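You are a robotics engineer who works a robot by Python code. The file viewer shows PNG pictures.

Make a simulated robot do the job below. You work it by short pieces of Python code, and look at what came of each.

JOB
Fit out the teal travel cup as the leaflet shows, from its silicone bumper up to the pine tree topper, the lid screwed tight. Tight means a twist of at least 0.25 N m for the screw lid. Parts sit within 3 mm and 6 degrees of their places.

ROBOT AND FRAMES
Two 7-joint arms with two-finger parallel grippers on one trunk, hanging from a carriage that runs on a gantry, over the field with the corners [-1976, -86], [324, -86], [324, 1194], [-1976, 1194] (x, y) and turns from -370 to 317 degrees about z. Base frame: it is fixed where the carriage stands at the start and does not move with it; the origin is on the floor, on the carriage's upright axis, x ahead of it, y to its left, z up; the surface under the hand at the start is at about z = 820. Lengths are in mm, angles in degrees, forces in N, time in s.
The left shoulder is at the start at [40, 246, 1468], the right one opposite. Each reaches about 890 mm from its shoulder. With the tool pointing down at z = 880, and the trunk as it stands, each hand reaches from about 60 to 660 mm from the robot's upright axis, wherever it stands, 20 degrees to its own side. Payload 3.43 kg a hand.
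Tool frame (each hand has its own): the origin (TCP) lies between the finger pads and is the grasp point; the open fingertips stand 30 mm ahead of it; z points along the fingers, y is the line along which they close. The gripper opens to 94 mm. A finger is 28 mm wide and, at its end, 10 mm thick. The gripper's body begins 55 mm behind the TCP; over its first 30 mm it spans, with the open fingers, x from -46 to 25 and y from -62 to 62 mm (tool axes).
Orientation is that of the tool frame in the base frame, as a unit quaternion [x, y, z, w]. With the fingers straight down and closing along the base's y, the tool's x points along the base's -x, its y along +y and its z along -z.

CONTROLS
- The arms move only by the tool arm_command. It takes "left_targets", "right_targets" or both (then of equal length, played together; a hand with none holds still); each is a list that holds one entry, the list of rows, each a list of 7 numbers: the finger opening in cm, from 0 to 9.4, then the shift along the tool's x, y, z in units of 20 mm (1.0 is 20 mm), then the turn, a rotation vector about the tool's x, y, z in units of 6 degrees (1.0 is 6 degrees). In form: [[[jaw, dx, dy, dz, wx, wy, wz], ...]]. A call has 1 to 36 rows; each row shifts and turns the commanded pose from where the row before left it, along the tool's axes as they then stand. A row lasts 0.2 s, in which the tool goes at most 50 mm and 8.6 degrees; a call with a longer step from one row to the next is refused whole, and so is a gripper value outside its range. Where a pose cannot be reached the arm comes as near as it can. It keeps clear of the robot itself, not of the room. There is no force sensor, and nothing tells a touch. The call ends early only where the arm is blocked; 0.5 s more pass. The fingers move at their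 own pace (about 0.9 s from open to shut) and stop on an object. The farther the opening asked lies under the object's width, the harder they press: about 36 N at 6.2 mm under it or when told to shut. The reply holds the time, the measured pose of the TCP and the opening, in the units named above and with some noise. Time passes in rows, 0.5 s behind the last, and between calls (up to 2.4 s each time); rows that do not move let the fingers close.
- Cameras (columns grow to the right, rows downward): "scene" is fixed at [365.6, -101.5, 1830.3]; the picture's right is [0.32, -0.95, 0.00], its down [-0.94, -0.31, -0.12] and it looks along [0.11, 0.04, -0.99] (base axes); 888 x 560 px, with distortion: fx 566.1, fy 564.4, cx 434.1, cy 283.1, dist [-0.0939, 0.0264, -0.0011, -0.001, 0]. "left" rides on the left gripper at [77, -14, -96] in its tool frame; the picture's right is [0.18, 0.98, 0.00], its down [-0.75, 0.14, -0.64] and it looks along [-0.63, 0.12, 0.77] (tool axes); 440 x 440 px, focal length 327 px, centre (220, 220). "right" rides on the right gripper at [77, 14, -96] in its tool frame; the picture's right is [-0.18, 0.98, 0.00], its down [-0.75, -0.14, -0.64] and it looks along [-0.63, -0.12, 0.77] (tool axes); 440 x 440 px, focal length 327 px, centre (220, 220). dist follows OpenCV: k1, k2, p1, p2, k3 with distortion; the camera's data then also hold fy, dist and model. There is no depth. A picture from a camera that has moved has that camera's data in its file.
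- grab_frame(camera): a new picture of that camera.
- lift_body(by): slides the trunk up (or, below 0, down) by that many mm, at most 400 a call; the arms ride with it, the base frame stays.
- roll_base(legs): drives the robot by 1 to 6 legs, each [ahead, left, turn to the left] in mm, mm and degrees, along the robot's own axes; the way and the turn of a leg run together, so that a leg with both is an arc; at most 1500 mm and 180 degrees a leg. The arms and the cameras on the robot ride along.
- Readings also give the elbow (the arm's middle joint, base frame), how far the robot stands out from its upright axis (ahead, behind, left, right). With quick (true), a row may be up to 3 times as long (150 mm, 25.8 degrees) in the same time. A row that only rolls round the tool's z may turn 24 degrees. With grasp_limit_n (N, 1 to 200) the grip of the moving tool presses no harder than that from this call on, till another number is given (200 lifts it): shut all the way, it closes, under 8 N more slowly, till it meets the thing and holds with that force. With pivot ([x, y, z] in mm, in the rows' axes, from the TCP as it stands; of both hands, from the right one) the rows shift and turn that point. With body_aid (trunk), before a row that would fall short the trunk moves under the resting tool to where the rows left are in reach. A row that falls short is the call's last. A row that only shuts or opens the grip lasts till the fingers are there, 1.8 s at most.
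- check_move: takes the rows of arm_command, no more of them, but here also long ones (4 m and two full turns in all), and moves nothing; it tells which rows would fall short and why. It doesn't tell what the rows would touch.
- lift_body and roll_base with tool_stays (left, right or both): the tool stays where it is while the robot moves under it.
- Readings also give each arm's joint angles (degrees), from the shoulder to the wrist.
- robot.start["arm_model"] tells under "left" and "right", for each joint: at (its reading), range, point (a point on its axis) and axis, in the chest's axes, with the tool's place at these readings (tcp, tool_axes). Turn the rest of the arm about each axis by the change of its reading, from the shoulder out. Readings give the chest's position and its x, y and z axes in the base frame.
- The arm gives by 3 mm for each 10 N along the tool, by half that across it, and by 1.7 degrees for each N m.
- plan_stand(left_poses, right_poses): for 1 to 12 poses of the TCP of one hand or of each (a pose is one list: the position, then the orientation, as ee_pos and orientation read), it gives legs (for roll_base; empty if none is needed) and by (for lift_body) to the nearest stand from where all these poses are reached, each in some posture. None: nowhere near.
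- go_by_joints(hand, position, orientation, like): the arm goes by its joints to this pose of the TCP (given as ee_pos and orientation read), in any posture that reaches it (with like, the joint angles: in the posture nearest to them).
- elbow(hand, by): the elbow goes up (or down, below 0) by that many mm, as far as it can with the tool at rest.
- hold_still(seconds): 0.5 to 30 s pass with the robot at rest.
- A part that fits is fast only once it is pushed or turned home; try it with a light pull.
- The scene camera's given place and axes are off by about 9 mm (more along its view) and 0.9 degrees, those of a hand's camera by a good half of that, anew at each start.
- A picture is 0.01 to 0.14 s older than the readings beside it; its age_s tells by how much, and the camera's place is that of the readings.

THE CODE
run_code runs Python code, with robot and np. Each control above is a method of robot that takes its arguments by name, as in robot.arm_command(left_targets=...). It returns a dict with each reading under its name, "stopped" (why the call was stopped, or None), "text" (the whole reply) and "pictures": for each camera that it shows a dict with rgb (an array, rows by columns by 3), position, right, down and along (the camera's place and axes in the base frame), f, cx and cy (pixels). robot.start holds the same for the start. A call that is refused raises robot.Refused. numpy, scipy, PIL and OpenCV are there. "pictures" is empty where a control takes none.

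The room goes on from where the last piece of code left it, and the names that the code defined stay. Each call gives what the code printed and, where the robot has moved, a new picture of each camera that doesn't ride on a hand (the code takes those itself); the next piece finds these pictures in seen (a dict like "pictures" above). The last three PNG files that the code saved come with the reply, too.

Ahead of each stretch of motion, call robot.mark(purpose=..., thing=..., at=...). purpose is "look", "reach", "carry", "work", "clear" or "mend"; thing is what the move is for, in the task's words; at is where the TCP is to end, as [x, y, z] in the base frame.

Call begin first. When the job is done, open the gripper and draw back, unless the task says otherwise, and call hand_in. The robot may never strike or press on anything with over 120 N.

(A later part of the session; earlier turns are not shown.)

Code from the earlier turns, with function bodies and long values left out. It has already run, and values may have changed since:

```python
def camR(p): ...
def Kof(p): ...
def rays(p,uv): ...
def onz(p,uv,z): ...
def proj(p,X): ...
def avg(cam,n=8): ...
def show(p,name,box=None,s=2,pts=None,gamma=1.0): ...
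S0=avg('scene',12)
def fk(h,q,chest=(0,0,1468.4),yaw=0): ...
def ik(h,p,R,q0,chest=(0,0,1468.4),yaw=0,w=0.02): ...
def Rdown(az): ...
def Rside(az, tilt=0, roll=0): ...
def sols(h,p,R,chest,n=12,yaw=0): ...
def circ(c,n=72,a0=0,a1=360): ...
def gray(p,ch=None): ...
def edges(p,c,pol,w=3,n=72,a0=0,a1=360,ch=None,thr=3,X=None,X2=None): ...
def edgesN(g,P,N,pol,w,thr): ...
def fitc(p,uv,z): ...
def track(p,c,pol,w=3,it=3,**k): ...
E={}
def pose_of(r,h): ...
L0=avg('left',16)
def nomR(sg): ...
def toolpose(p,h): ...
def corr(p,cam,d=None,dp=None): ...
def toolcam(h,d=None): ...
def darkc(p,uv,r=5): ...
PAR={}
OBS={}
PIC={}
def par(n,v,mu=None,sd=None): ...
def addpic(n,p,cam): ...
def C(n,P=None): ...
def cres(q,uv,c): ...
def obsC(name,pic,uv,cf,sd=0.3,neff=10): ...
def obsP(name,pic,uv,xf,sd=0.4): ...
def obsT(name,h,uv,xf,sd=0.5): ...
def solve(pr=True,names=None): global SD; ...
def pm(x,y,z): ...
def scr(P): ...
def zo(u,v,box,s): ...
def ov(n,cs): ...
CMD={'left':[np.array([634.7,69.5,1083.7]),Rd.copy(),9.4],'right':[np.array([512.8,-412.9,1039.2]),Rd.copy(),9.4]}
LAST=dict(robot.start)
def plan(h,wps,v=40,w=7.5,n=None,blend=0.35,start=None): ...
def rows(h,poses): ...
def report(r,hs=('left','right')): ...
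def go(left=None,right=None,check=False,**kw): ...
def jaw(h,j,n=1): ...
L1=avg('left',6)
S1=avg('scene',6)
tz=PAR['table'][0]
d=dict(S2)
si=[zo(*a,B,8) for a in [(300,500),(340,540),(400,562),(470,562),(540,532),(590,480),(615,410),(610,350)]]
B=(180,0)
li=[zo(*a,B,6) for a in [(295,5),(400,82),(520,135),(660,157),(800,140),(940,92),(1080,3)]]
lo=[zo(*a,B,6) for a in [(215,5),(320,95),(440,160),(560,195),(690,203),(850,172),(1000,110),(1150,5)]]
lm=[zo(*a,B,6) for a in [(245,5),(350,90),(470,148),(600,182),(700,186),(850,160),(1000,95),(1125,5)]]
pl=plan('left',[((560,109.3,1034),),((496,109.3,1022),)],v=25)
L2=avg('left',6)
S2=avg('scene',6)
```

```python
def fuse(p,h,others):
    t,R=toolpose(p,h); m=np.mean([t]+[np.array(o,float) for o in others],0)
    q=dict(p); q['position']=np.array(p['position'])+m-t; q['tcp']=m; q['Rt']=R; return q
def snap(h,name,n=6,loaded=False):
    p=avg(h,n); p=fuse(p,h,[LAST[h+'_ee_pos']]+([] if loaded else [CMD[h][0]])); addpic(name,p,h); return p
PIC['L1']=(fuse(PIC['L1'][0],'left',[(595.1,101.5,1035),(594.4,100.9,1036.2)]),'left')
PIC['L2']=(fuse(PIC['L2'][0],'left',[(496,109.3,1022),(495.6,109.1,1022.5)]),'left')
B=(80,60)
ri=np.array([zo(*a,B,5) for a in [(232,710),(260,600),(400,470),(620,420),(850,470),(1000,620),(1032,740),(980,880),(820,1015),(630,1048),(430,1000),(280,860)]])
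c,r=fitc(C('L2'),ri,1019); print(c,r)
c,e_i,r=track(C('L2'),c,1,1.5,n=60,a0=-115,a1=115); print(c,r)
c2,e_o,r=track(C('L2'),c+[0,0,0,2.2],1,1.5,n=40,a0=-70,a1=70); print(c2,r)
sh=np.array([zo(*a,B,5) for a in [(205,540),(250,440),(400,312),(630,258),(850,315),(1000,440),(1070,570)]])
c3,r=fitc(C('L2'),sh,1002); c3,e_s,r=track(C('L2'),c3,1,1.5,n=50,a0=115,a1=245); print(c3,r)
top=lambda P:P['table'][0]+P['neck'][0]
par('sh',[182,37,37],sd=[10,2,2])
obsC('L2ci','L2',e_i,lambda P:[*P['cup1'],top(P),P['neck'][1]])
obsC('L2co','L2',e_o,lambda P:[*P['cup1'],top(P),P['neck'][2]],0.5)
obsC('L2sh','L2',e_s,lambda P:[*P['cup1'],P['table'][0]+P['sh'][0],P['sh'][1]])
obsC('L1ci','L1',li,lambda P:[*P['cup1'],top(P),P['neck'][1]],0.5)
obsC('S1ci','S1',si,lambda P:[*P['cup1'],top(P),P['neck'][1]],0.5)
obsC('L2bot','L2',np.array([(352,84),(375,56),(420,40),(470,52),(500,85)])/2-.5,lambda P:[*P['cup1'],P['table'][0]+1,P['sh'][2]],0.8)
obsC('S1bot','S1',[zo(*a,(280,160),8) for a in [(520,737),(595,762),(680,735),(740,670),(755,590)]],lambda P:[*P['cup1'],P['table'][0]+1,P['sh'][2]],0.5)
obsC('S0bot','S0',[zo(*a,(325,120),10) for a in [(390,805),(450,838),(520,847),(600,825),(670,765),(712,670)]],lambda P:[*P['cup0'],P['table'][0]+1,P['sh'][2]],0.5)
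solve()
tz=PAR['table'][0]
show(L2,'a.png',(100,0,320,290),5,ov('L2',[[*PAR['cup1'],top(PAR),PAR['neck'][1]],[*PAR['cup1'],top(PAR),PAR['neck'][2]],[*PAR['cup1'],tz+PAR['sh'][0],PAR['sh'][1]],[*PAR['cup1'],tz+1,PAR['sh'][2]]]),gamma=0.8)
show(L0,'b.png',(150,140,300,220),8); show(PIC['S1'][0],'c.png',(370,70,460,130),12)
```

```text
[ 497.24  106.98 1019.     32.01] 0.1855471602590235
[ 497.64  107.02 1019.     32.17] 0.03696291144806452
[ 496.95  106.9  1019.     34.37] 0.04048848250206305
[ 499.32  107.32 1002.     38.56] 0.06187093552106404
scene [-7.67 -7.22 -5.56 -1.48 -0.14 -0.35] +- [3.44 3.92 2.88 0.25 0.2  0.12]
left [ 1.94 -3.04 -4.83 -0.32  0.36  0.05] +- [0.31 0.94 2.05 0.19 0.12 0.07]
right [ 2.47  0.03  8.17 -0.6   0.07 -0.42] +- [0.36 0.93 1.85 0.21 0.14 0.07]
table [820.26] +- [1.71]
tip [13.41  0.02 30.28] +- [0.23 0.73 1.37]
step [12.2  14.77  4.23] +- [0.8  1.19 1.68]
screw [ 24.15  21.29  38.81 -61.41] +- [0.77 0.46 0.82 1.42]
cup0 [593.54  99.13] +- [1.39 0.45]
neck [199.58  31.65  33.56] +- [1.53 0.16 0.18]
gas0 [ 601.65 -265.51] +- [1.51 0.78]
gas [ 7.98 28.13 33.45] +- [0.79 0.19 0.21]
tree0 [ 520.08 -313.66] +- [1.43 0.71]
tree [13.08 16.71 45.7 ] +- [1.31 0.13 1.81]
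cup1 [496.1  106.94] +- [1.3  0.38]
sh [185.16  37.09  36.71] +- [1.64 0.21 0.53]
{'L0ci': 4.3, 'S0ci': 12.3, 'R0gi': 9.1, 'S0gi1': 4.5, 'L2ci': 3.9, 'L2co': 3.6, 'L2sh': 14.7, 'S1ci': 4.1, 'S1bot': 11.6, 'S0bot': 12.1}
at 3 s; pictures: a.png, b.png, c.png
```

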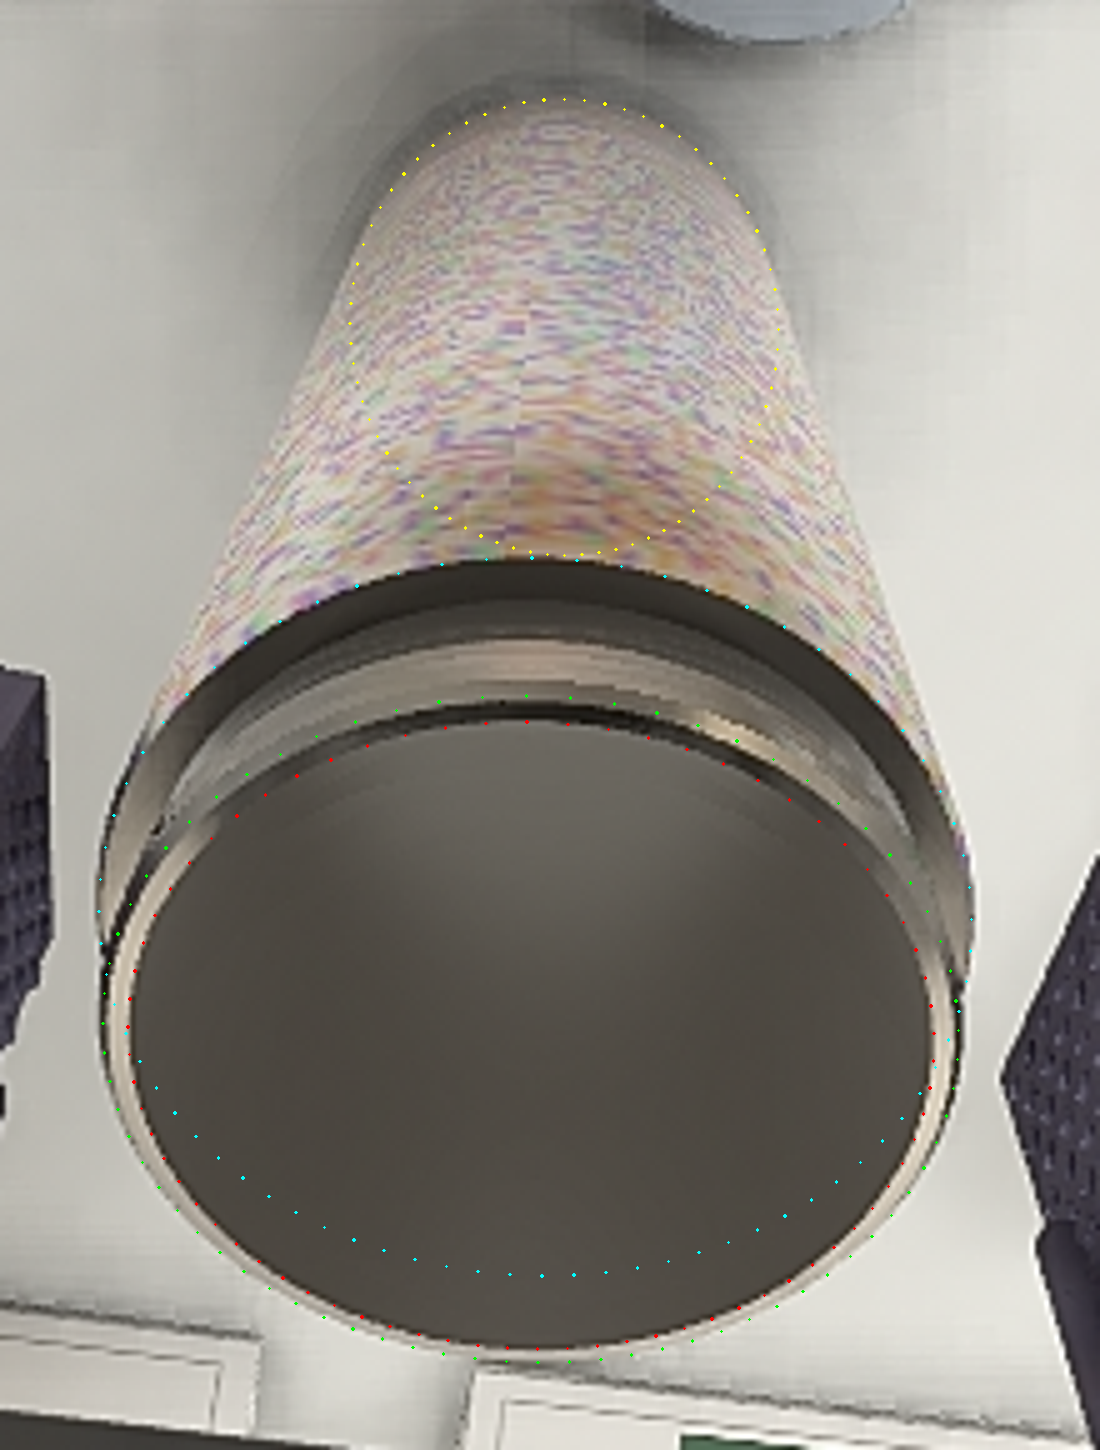

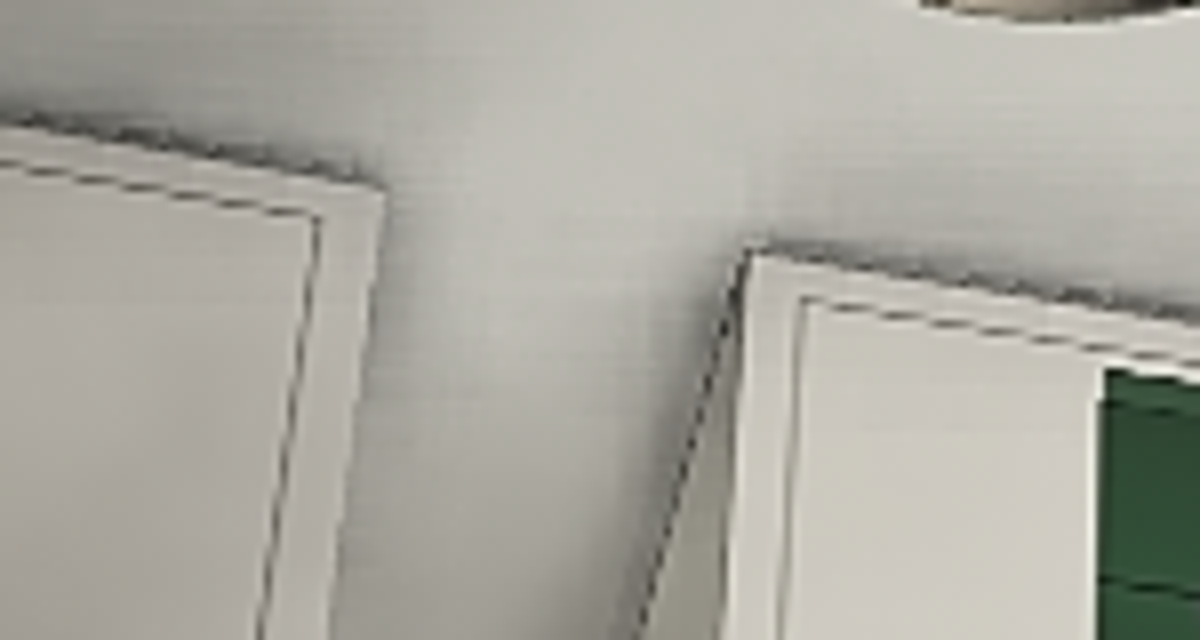

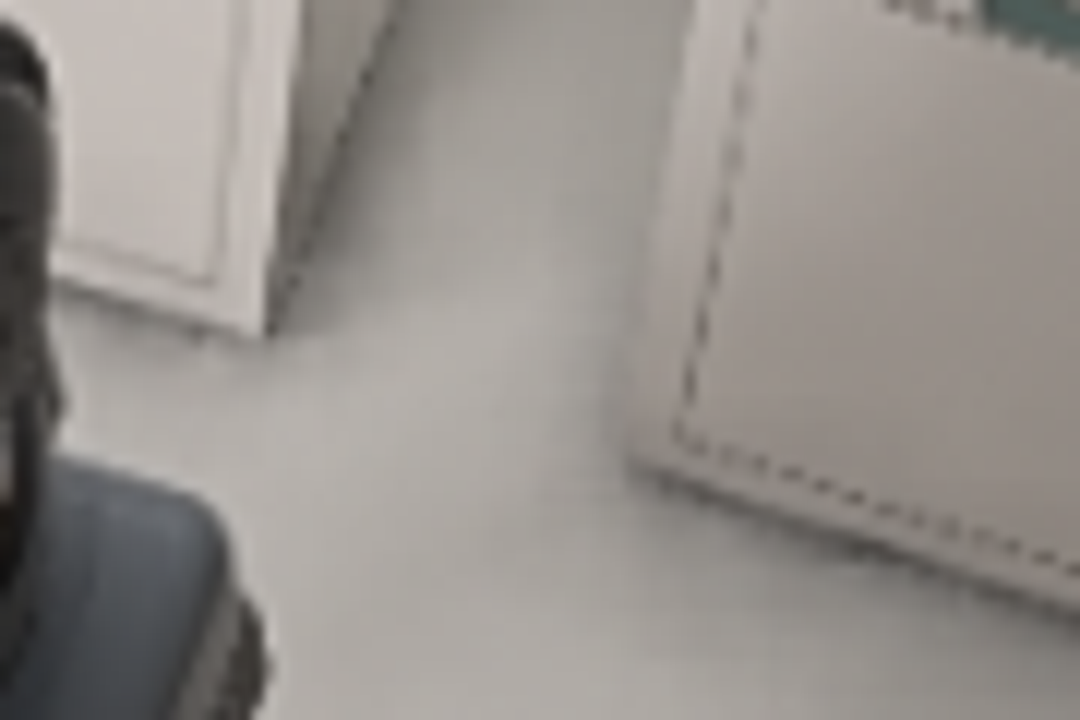

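```python
par('A',[765,55,828]);par('B',[765,115,828]);par('Cc',[765,-350,828])
obsP('L0A','L0',zo(317,218,(150,140),8),lambda P:P['A'],0.3);obsP('L0B','L0',zo(804,299,(150,140),8),lambda P:P['B'],0.3)
obsP('S1A','S1',zo(675,438,(370,70),12),lambda P:P['A'],0.3);obsP('S1B','S1',zo(215,287,(370,70),12),lambda P:P['B'],0.3)
obsP('L1A','L1',zo(470,637,(0,0),3),lambda P:P['A'],0.4);obsP('L1B','L1',zo(658,666,(0,0),3),lambda P:P['B'],0.4)
obsP('L2A','L2',zo(318,1062,(80,60),5),lambda P:P['A'],0.4);obsP('L2B','L2',zo(602,1101,(80,60),5),lambda P:P['B'],0.4)
obsP('R0C','R0',zo(1231,595,(0,100),4),lambda P:P['Cc'],0.4);obsP('S0C','S0',zo(1118,878,(410,0),5),lambda P:P['Cc'],0.4)
OBS['ACsame']=lambda P:np.array([(P['A'][2]-P['Cc'][2])/0.3])
par('bump',[426,-22]);par('bumpd',[28,37.7,41],sd=[5,2,2])
obsC('S0bo','S0',E['bump_o'][1],lambda P:[*P['bump'],P['table'][0]+P['bumpd'][0],P['bumpd'][2]])
obsC('S0bi','S0',E['bump_i'][1],lambda P:[*P['bump'],P['table'][0]+P['bumpd'][0],P['bumpd'][1]])
solve(names=['scene','left','right','table','tip','cup1','neck','sh','bump','bumpd','A','B','Cc'])
```

```text
scene [-5.96 -3.91 -5.83 -1.25 -0.25 -0.34] +- [2.75 3.03 2.55 0.18 0.16 0.1 ]
left [ 1.82 -2.96 -4.66 -0.32  0.42  0.02] +- [0.26 0.91 1.99 0.18 0.1  0.07]
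right [ 2.52  0.02  8.31 -0.67  0.04 -0.39] +- [0.33 0.89 1.8  0.19 0.13 0.07]
table [819.82] +- [1.69]
tip [13.37 -0.11 30.02] +- [0.23 0.71 1.36]
cup1 [496.12 106.93] +- [1.27 0.36]
neck [200.53  31.51  33.41] +- [1.39 0.13 0.16]
sh [186.17  36.92  36.18] +- [1.5  0.18 0.46]
bump [424.45 -23.5 ] +- [1.3  0.68]
bumpd [28.01 37.69 41.03] +- [4.95 0.27 0.28]
A [766.88  60.28 828.85] +- [1.9  0.63 2.3 ]
B [766.11 136.99 831.12] +- [2.05 0.77 2.54]
Cc [ 764.11 -341.9   828.81] +- [2.05 0.95 2.3 ]
{'L0ci': 4.4, 'S0ci': 12.3, 'R0gi': 9.7, 'S0gi1': 5.0, 'L2ci': 4.1, 'L2co': 3.4, 'L2sh': 14.9, 'S1ci': 4.2, 'S1bot': 7.0, 'S0bot': 24.6, 'S1A': 3.9, 'R0C': 3.1, 'S0C': 10.0, 'S0bi': 5.7}
at 3 s; pictures: none, as the robot has not moved
```

```python
robot.mark(purpose='reach',thing='travel cup',at=[496.1,106.9,981])
pl=plan('left',[((496.1,106.9,1005),),((496.1,106.9,981),)],v=22)
pl+=[(pl[-1][0],pl[-1][1],0.0)]
r=go(left=pl)
L3=snap('left','L3',loaded=True)
if 69<r['left_gripper_width']<77:
    pl=plan('left',[((495,105,1028),),((424.5,-23.5,1026),)],v=32)
    if 'every row' in go(left=pl,check=True)['text']:
        robot.mark(purpose='carry',thing='travel cup',at=[424.5,-23.5,984])
        r=go(left=pl)
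        L4=snap('left','L4'); S4=avg('scene',6); addpic('S4',S4,'scene')
        show(L4,'b.png',None,3,ov('L4',[[*PAR['bump'],848,41],[*PAR['bump'],820,41]]))
show(L3,'a.png',None,2)
```

```text
left p [495.5 107.6 980.5] err [-0.6  0.7 -0.5] rot err [0.11 0.   0.  ] w 76.1 q [13.9, -4.1, -16.8, 84.2, 0.9, -98.7, 16.4] elb [151.0, 211.5, 1148.1]
t 5.6 stopped None chest [0.8, 0.1, 1468.4]
8 every row is in reach
left p [ 423.6  -24.1 1028.1] err [-0.9 -0.6  2.1] rot err [0.11 0.   0.  ] w 76.1 q [12.3, -7.2, -36.2, 92.1, 5.1, -106.3, 31.9] elb [137.9, 185.1, 1145.4]
t 7.6 stopped None chest [0.7, 0.1, 1468.4]
at 8 s; pictures: scene, b.png, a.png
```

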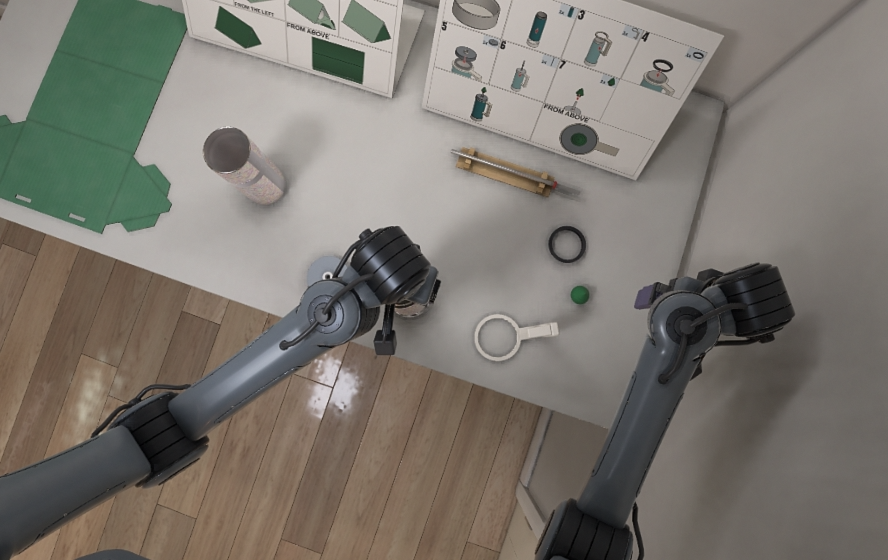

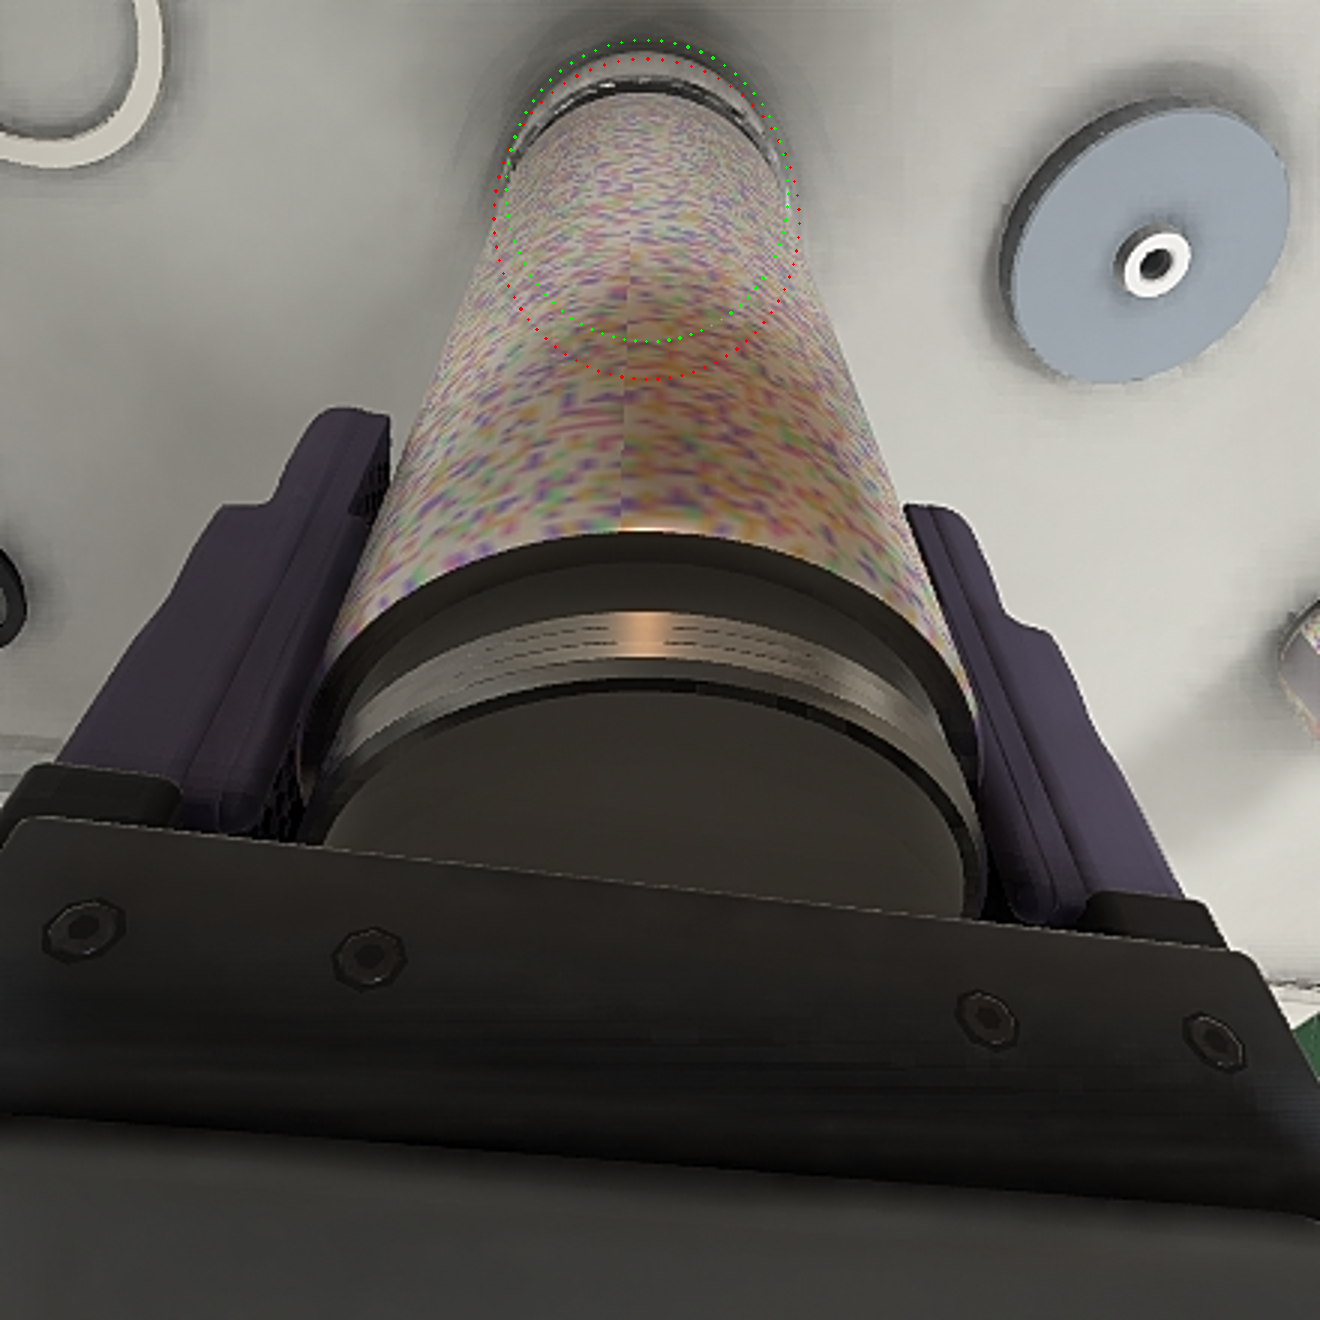

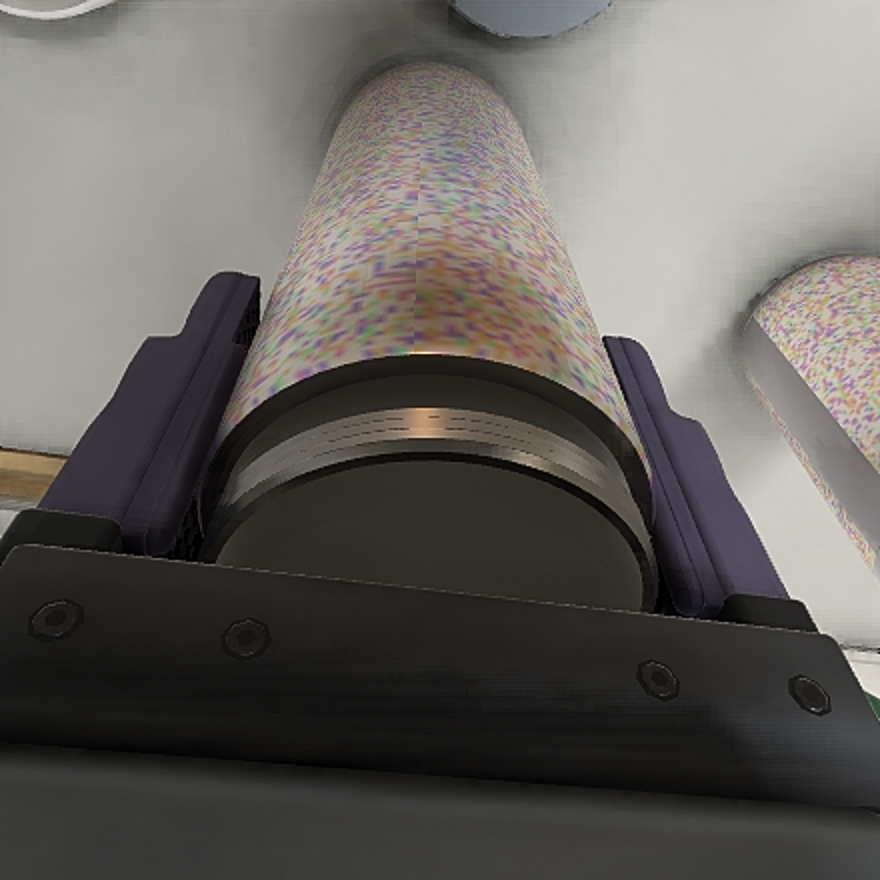

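```python
print(toolpose(avg('left',1),'left')[0], L4['tcp'])
show(L4,'a.png',(155,5,275,85),12,gamma=0.7)
show(L4,'b.png',(325,20,440,140),10,gamma=0.8)
show(L4,'c.png',(0,0,70,70),12,gamma=1)
```

```text
[ 424.36  -23.46 1026.85] [ 424.15  -23.69 1026.98]
at 8 s; pictures: a.png, b.png, c.png
```

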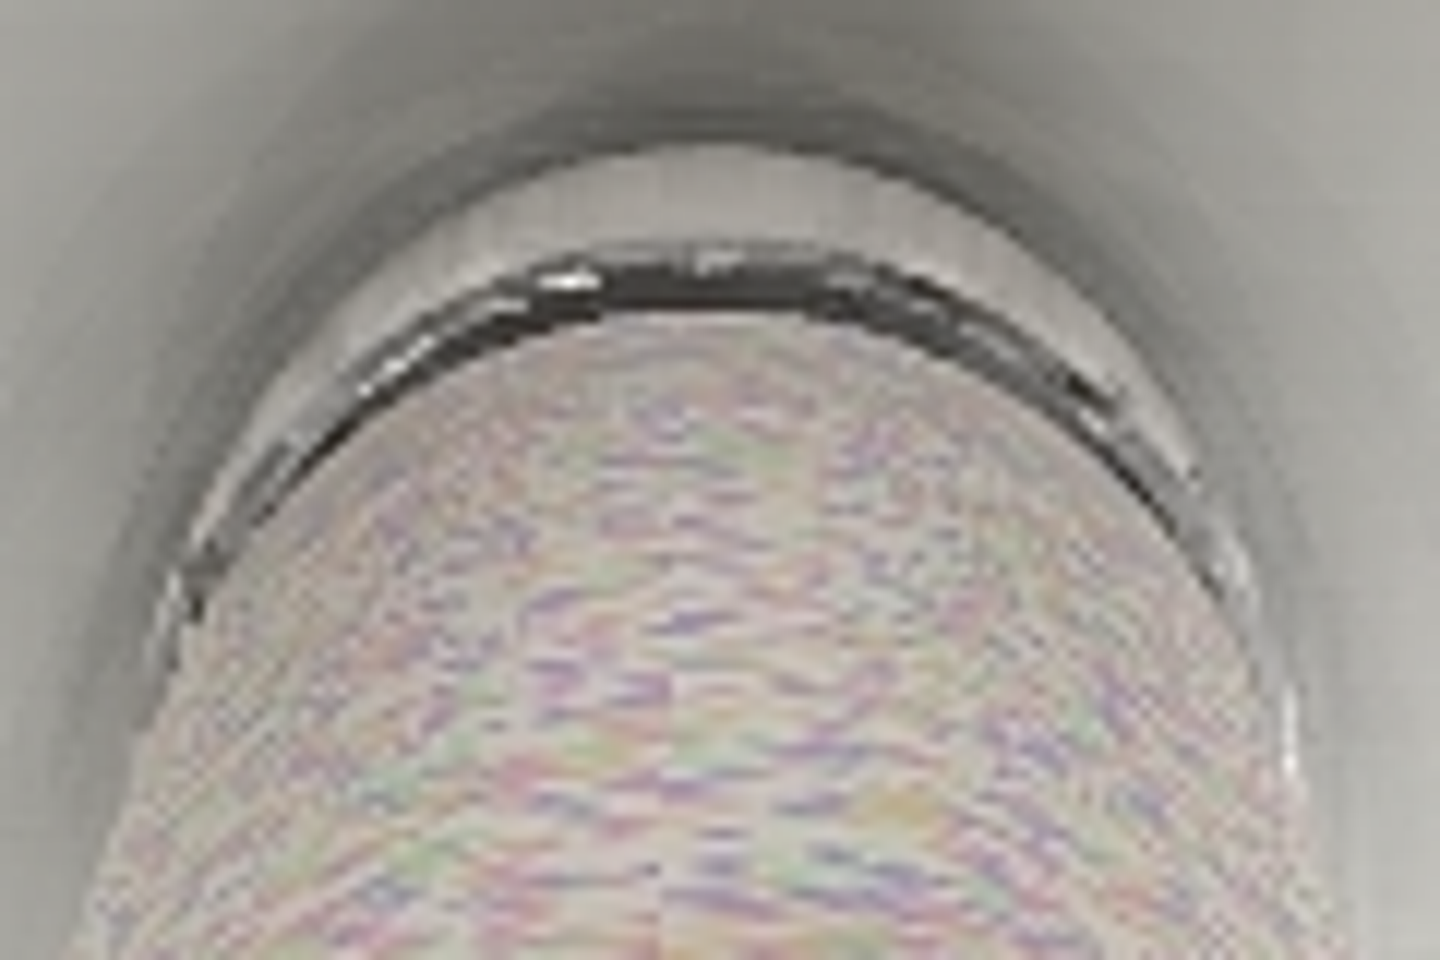

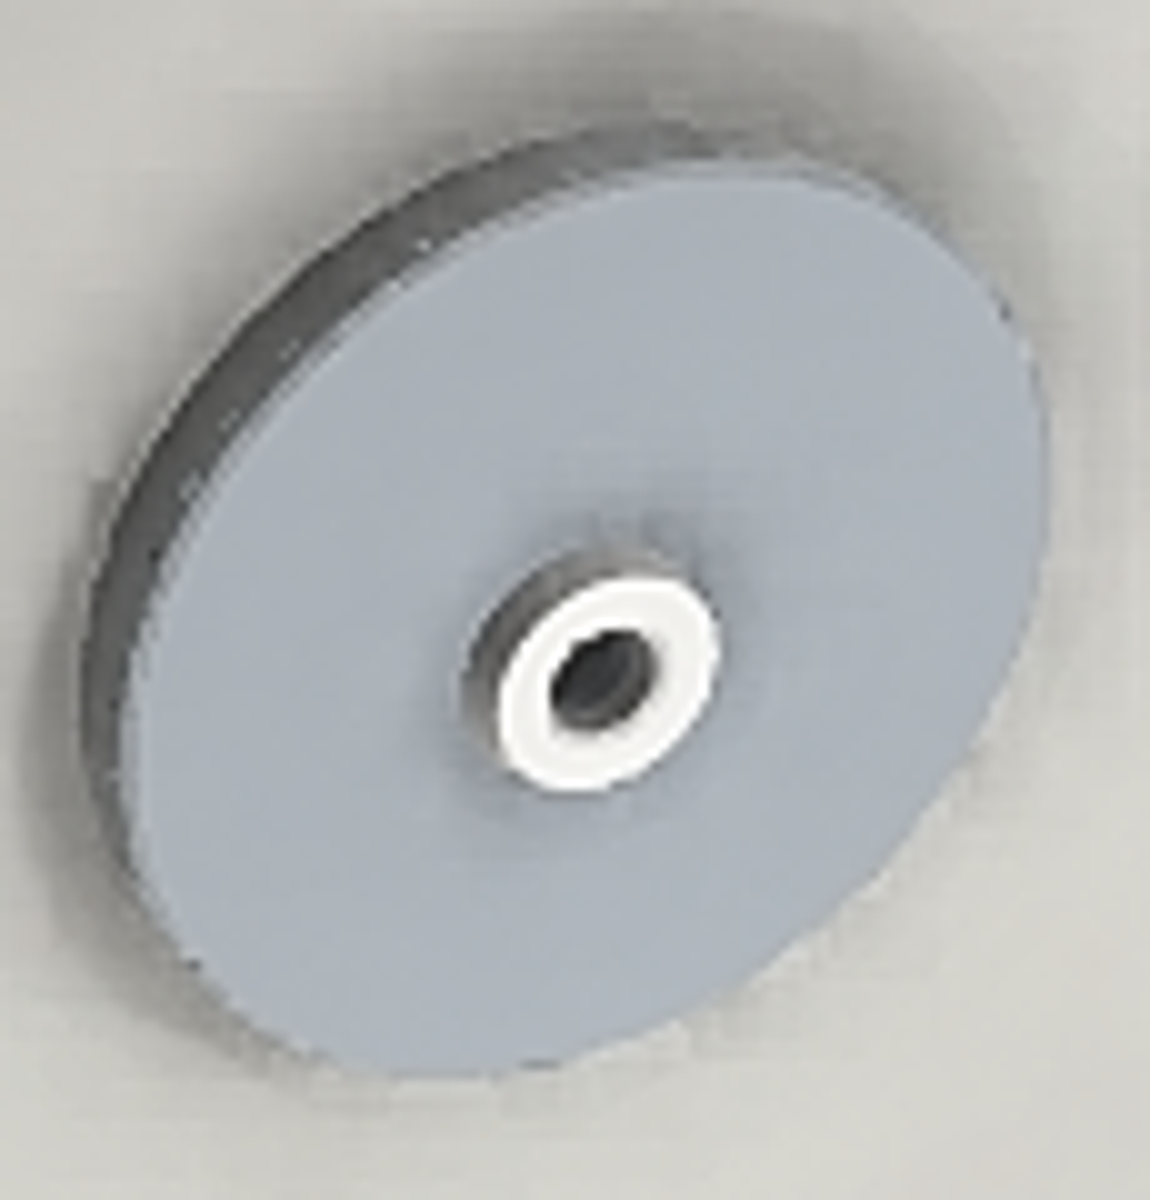

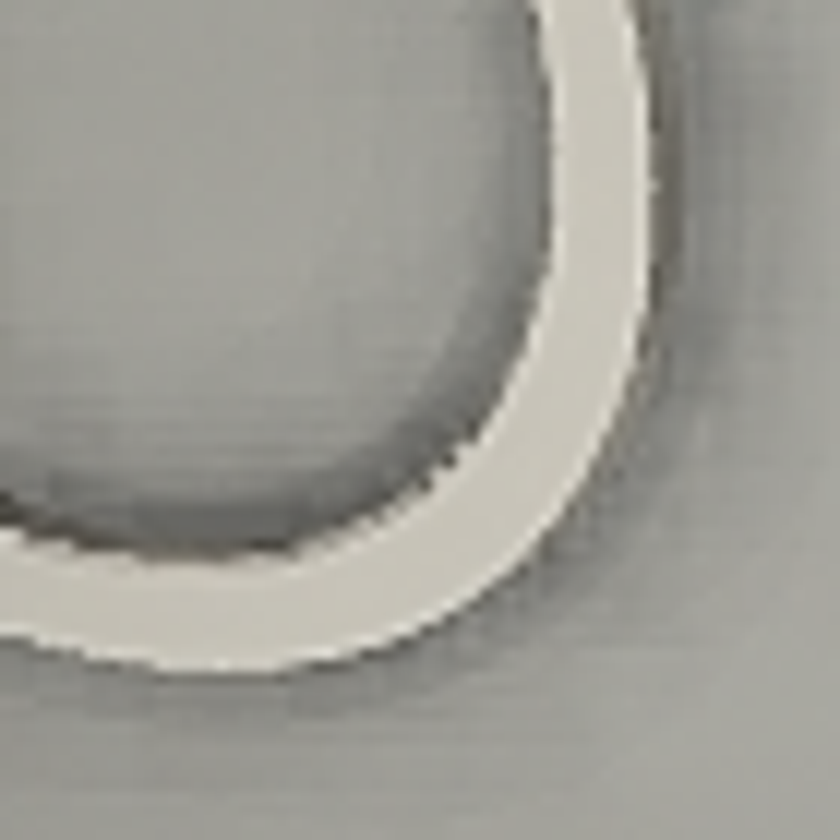

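```python
def Z(pts,B,s): return np.array([zo(*a,B,s) for a in pts])
T=lambda P:P['table'][0]
par('lid0',[407,121]); par('lid',[18,38.3,26,8.9,4.3],sd=[6,2,6,1,1])
q=C('L4')
c,r=fitc(q,Z([(498,720),(560,612),(640,574),(720,650),(660,755),(575,793)],(325,20),10),845); cg,eg,r=track(q,c,-1,1.2,n=40); print(cg,r)
ch_,eh,r=track(q,np.r_[cg[:3],4.2],1,1.2,n=30); print(ch_,r)
c,r=fitc(q,Z([(120,740),(180,520),(400,272),(740,158),(980,280),(1050,450),(900,860),(450,1078),(200,970)],(325,20),10),838); cl,el,r=track(q,c,-1,1.5,n=72,ch=(-3,0,3),thr=3); print(cl,r)
obsC('L4g','L4',eg,lambda P:[*P['lid0'],T(P)+P['lid'][2],P['lid'][3]],0.2)
obsC('L4h','L4',eh,lambda P:[*P['lid0'],T(P)+P['lid'][2],P['lid'][4]],0.3)
obsC('L4l','L4',el,lambda P:[*P['lid0'],T(P)+P['lid'][0],P['lid'][1]],0.4)
obsC('L4lb','L4',Z([(80,680),(100,540),(200,375),(350,235),(520,140)],(325,20),10),lambda P:[*P['lid0'],T(P),P['lid'][1]],0.6)
obsC('S0g','S0',E['grom'][1],lambda P:[*P['lid0'],T(P)+P['lid'][2],P['lid'][3]],0.3)
obsC('S0l','S0',E['lid'][1],lambda P:[*P['lid0'],T(P)+P['lid'][0],P['lid'][1]],0.4)
par('ring0',[402,-195]); par('ring',[6,34.7,41.3],sd=[3,1,1])
obsC('S0ri','S0',E['ring_i'][1],lambda P:[*P['ring0'],T(P)+P['ring'][0],P['ring'][1]],0.3)
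obsC('S0ro','S0',E['ring_o'][1],lambda P:[*P['ring0'],T(P)+P['ring'][0],P['ring'][2]],0.3)
obsC('L4ro','L4',Z([(632,30),(652,160),(640,310),(580,470),(470,595),(340,657),(220,672),(60,648)],(0,0),12),lambda P:[*P['ring0'],T(P)+P['ring'][0],P['ring'][2]],0.4)
obsC('L4ri','L4',Z([(542,30),(556,160),(545,290),(490,420),(380,520),(220,563),(60,548)],(0,0),12),lambda P:[*P['ring0'],T(P)+P['ring'][0],P['ring'][1]],0.4)
par('bumpb',[40.],sd=2)
B=(155,5)
obsC('L4bb','L4',Z([(255,415),(350,295),(500,195),(710,143),(900,182),(1050,290),(1160,420)],B,12),lambda P:[*P['bump'],T(P)+1.5,P['bumpb'][0]],0.4)
obsC('L4bo','L4',Z([(205,540),(290,435),(420,320),(560,258),(710,240),(870,260),(1020,328),(1130,415),(1240,560),(1300,740)],B,12),lambda P:[*P['bump'],T(P)+P['bumpd'][0],P['bumpd'][2]],0.5)
par('foot4',[425,-23])
obsC('L4f','L4',Z([(205,610),(280,500),(400,400),(550,332),(700,311),(860,330),(1010,395),(1130,490),(1215,600)],B,12),lambda P:[*P['foot4'],T(P)+47,P['sh'][2]],0.3)
solve(names=['scene','left','right','table','tip','cup1','neck','sh','bump','bumpd','bumpb','foot4','lid0','lid','ring0','ring','dp_L4'])
show(L4,'a.png',(155,5,275,85),12,ov('L4',[[*PAR['bump'],T(PAR)+PAR['bumpd'][0],PAR['bumpd'][2]],[*PAR['bump'],T(PAR)+PAR['bumpd'][0],PAR['bumpd'][1]],[*PAR['bump'],T(PAR)+47,PAR['sh'][2]]]),gamma=0.7)
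show(S4,'b.png',(375,260,455,330),14)
```

```text
[406.77 117.97 845.     8.75] 0.0779620804420702
[406.55 117.54 845.     4.25] 0.04923606410745407
[406.98 118.18 838.    37.6 ] 0.09270707917828247
scene [-12.66  -6.14  -0.14  -1.43   0.11  -0.4 ] +- [2.36 2.87 2.13 0.17 0.14 0.08]
left [ 1.84 -1.75 -6.98  0.1   0.41  0.13] +- [0.23 0.86 1.87 0.15 0.09 0.06]
right [ 2.65  1.05  6.25 -0.37  0.01 -0.42] +- [0.32 0.85 1.69 0.16 0.12 0.07]
table [819.72] +- [1.67]
tip [13.55  0.71 30.25] +- [0.23 0.69 1.36]
cup1 [494.91 106.8 ] +- [1.23 0.35]
neck [202.34  31.55  33.45] +- [0.93 0.13 0.15]
sh [188.29  36.98  37.16] +- [1.05 0.17 0.32]
bump [423.34 -24.13] +- [1.27 0.41]
bumpd [36.87 37.13 40.21] +- [2.3  0.2  0.15]
bumpb [39.81] +- [0.34]
foot4 [422.1  -24.17] +- [1.27 0.4 ]
lid0 [405.53 121.46] +- [1.31 0.58]
lid [14.71 38.42 21.17  8.94  4.35] +- [0.79 0.15 0.72 0.06 0.09]
ring0 [ 401.38 -197.22] +- [1.28 0.62]
ring [ 3.58 35.07 41.39] +- [1.41 0.16 0.16]
dp_L4 [-0.23  0.1   0.25  0.04  0.01 -0.01] +- [0.35 0.31 0.39 0.05 0.05 0.05]
{'L0ci': 4.3, 'L0co': 3.3, 'S0ci': 11.1, 'R0gi': 10.0, 'R0gb': 3.3, 'S0gi1': 5.5, 'L2ci': 3.4, 'L2co': 4.3, 'L2sh': 13.7, 'S1bot': 3.5, 'S0bot': 51.4, 'S1A': 4.0, 'S1B': 3.6, 'S0C': 3.3, 'S0bo': 3.9, 'S0bi': 5.8, 'L4g': 6.1, 'L4h': 9.5, 'L4l': 5.8, 'L4lb': 3.9, 'S0ri': 4.3, 'S0ro': 6.9, 'L4ro': 5.0, 'L4ri': 5.0, 'L4bb': 12.9, 'L4bo': 11.6, 'L4f': 5.1}
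at 8 s; pictures: a.png, b.png
```

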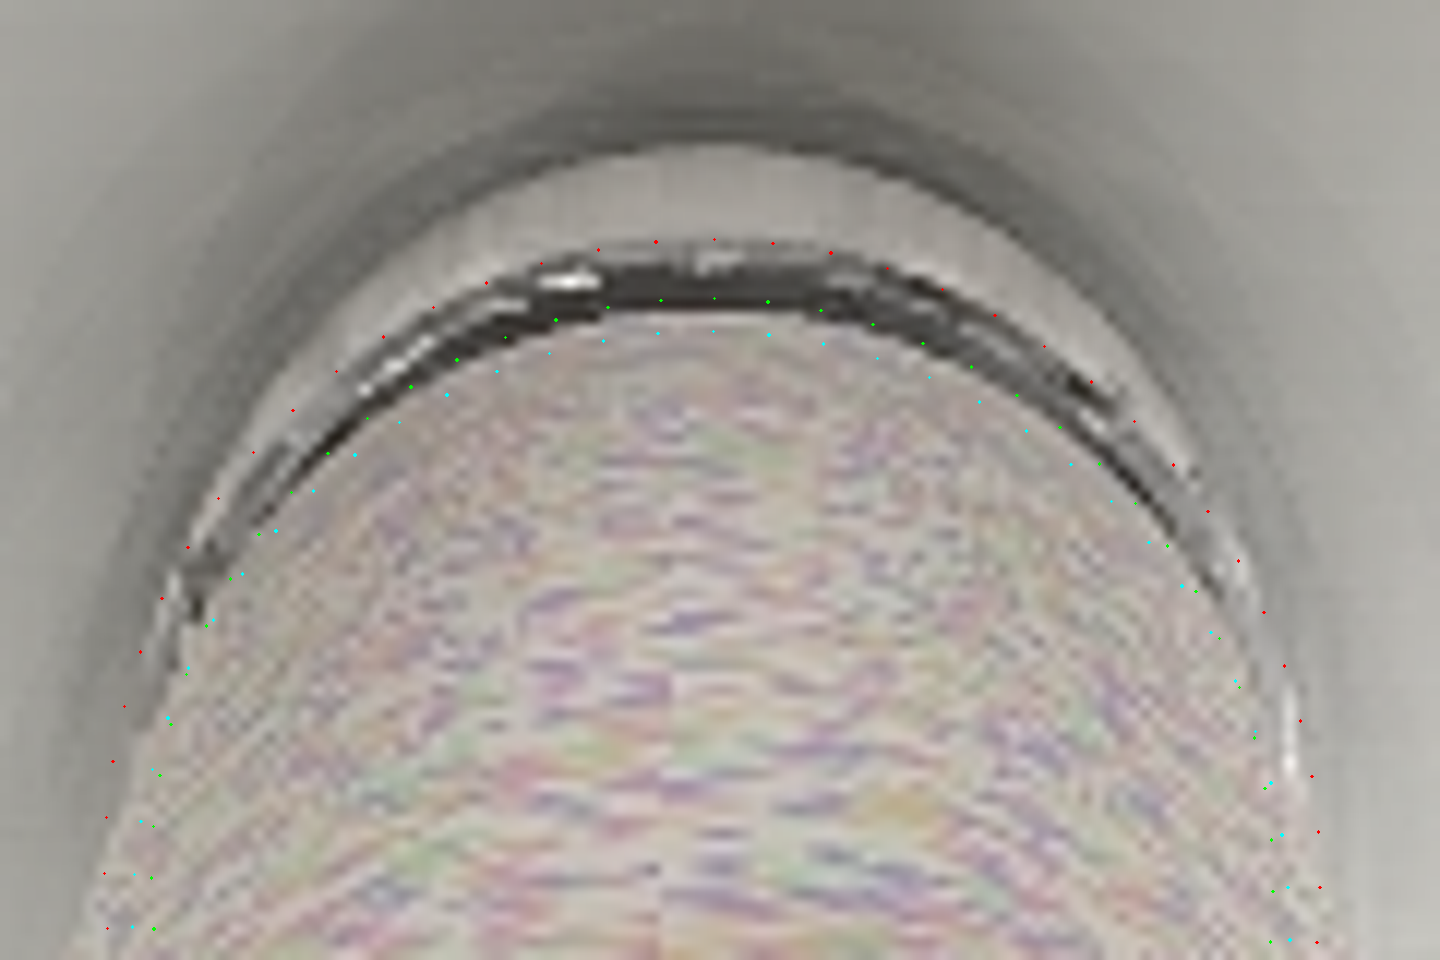

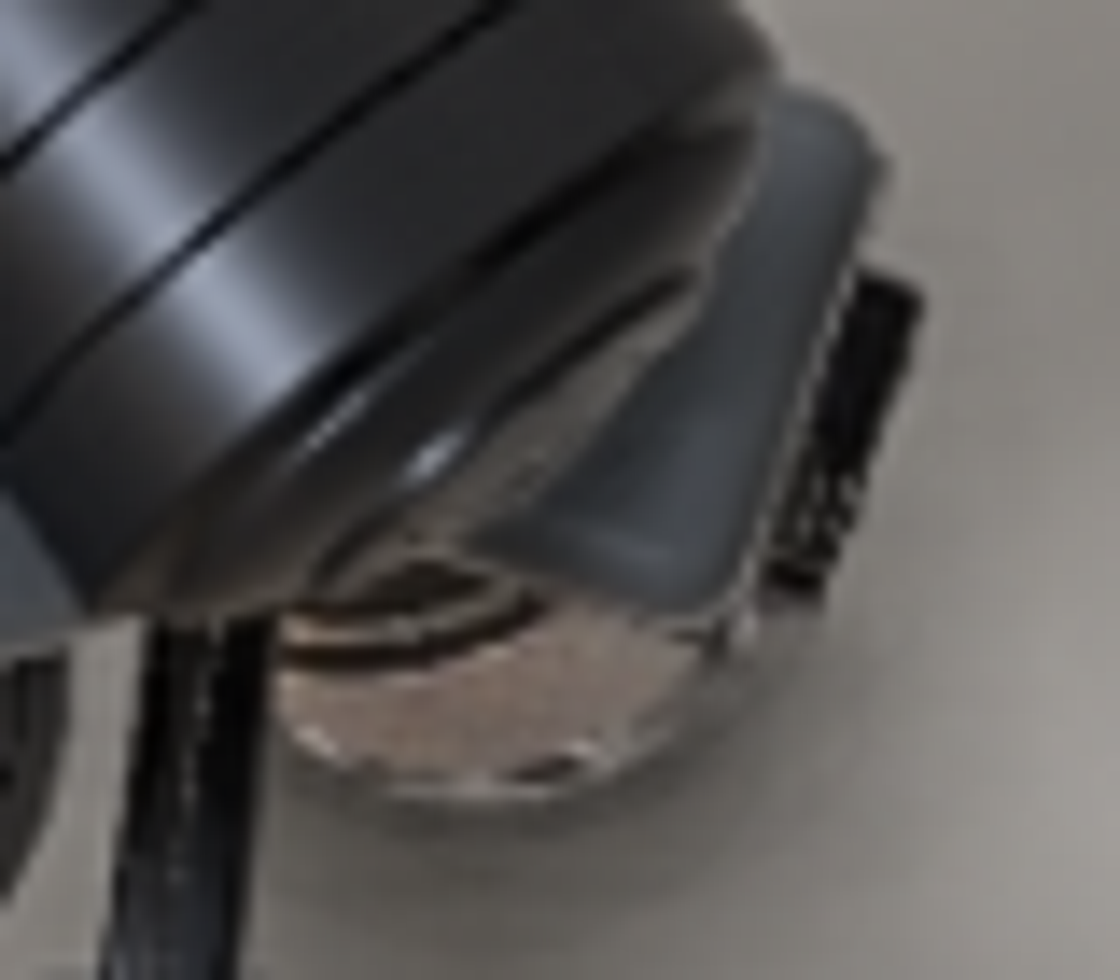

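```python
OBS.pop('S0bot')
solve(names=['scene','left','table','neck','bump','bumpd','bumpb','foot4'])
d=PAR['bump']-PAR['foot4']; print(d)
x,y=424.5+np.clip(d[0]+0.3,0.5,2.5),-23.5+np.clip(d[1],-1,1)
robot.mark(purpose='work',thing='travel cup into the silicone bumper',at=[x,y,984])
pl=plan('left',[((x,y,1019),),((x,y,978),)],v=7)
r=go(left=pl)
L5=snap('left','L5',loaded=True); print(L5['tcp'])
show(L5,'a.png',(145,5,285,115),10,gamma=0.7)
```

```text
scene [-11.7   -3.13  -0.55  -1.23   0.06  -0.38] +- [2.45 2.72 2.16 0.16 0.15 0.08]
left [ 1.78 -1.71 -7.32  0.05  0.43  0.11] +- [0.24 0.86 1.91 0.15 0.09 0.06]
table [819.24] +- [1.72]
neck [203.03  31.6   33.51] +- [0.94 0.13 0.16]
bump [423.59 -24.02] +- [1.3  0.42]
bumpd [37.56 37.14 40.23] +- [2.31 0.2  0.15]
bumpb [39.74] +- [0.34]
foot4 [422.76 -24.01] +- [1.28 0.4 ]
{'L0ci': 4.2, 'L0co': 3.3, 'S0ci': 7.9, 'R0gi': 10.0, 'R0gb': 3.6, 'S0gi1': 5.5, 'L2co': 4.6, 'L2sh': 13.8, 'S1bot': 4.3, 'S1A': 4.7, 'L1B': 3.2, 'S0C': 3.0, 'S0bo': 4.0, 'S0bi': 5.8, 'L4g': 6.1, 'L4h': 9.5, 'L4l': 5.5, 'L4lb': 3.5, 'S0ri': 4.3, 'S0ro': 6.8, 'L4ro': 5.2, 'L4ri': 4.9, 'L4bb': 12.5, 'L4bo': 11.0}
[ 0.82 -0.01]
left p [424.9 -24.3 985.1] err [-0.72 -0.79  7.1 ] rot err [0.34 0.   0.11] w 76.0 q [11.6, -7.3, -36.1, 85.8, 5.1, -99.6, 31.7] elb [131.6, 183.4, 1146.2]
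t 9.5 stopped None chest [0.8, 0.3, 1468.7]
[425.87 -24.45 984.63]
at 10 s; pictures: scene, a.png
```

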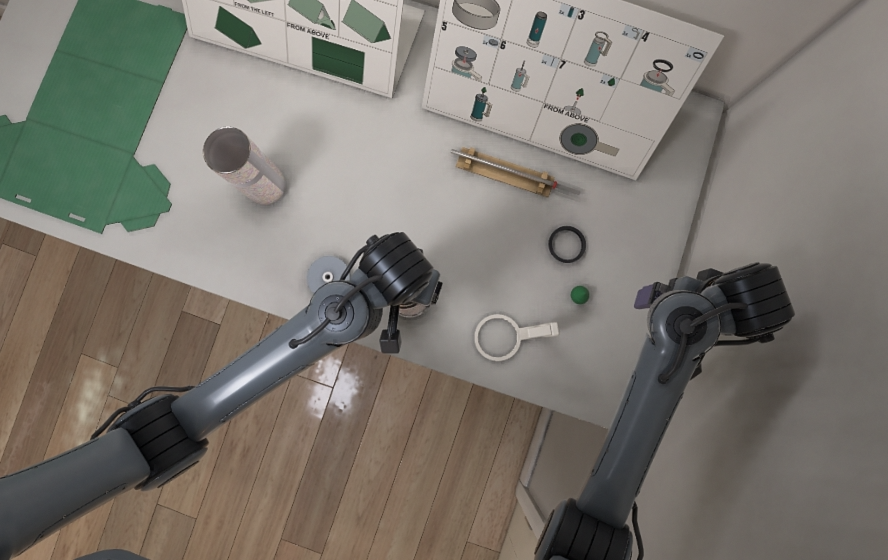

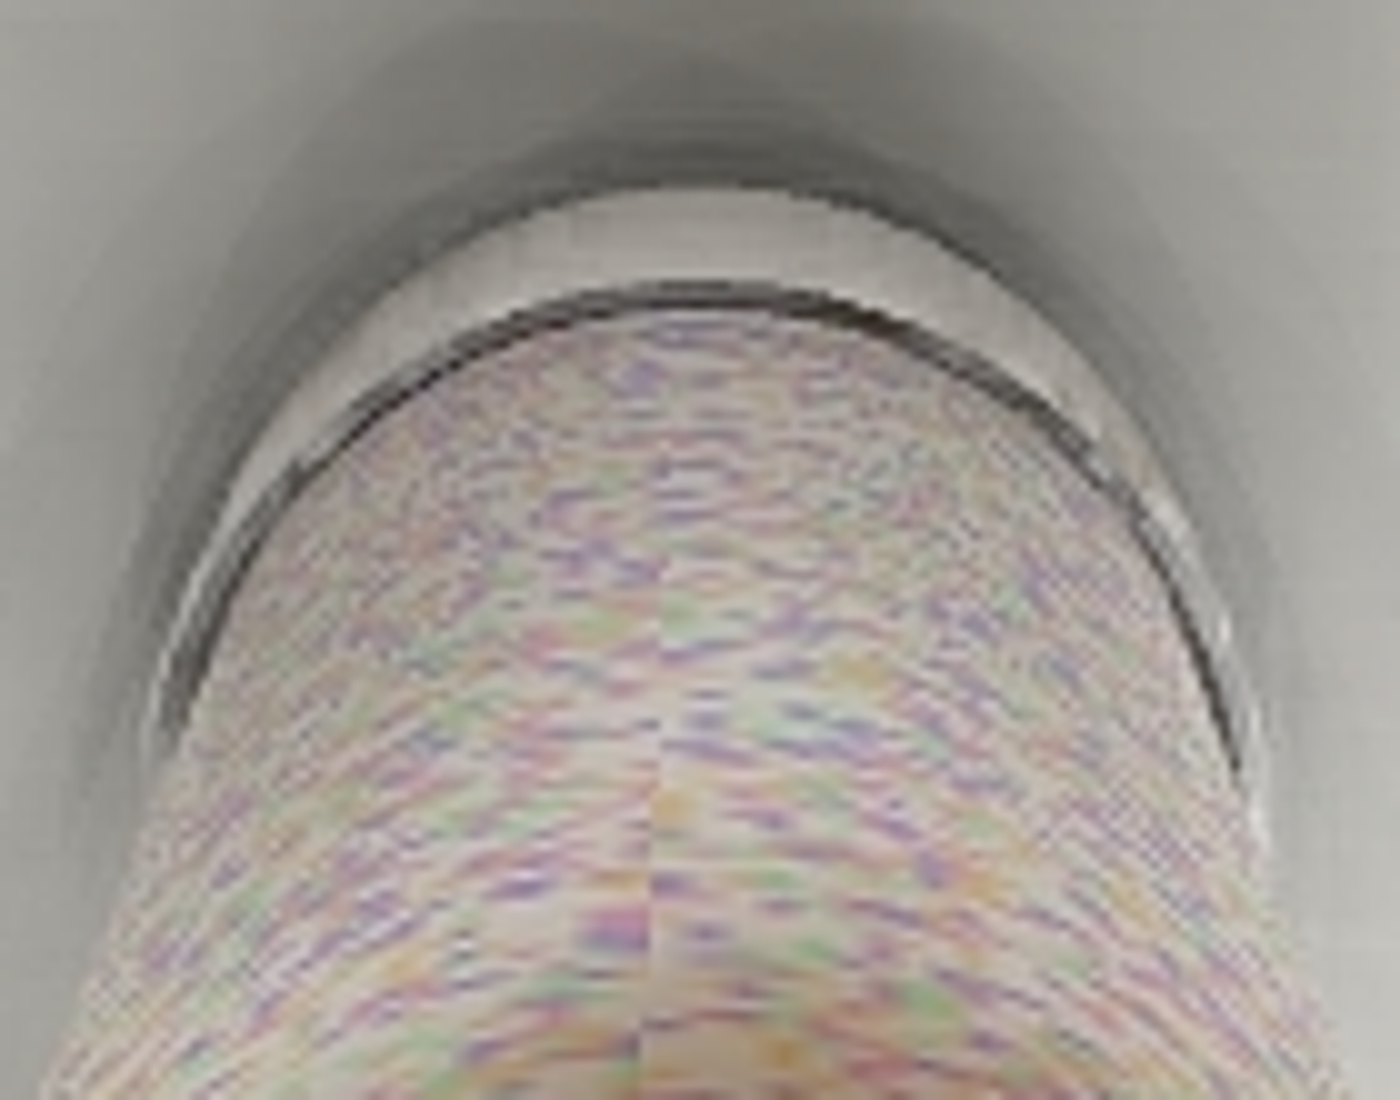

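```python
robot.mark(purpose='work',thing='light pull on the cup in its bumper',at=[x,y,993])
r=go(left=plan('left',[((x,y,993),)],v=8))
L6=snap('left','L6',loaded=False); print(L6['tcp'])
show(L6,'a.png',(145,5,285,115),10,gamma=0.7)
g5=gray(L5)[15:45,210:221].mean(1); g6=gray(L6)[15:45,210:221].mean(1); print(g5.round(0));print(g6.round(0))
```

```text
left p [425.6 -22.9 992.9] err [-0.02  0.61 -0.1 ] rot err [0.23 0.   0.11] w 76.0 q [11.5, -7.2, -35.9, 87.1, 5.1, -100.8, 31.5] elb [129.9, 183.3, 1145.3]
t 10.5 stopped None chest [0.8, 0.1, 1468.3]
[425.16 -23.71 992.19]
[ 67.  70.  61.  63.  55.  50.  55.  50.  57. 106. 112. 111. 118. 124. 124. 130. 133. 142.  64.  68.  32. 123.  97. 110. 102. 124. 132. 112. 122. 131.]
[ 77.  81.  71.  75.  59.  59.  67.  63.  66. 120. 124. 123. 127. 131. 130. 135. 134. 144.  80.  75.  36. 127. 106. 117. 109. 136. 141. 122. 131. 145.]
at 11 s; pictures: scene, a.png
```

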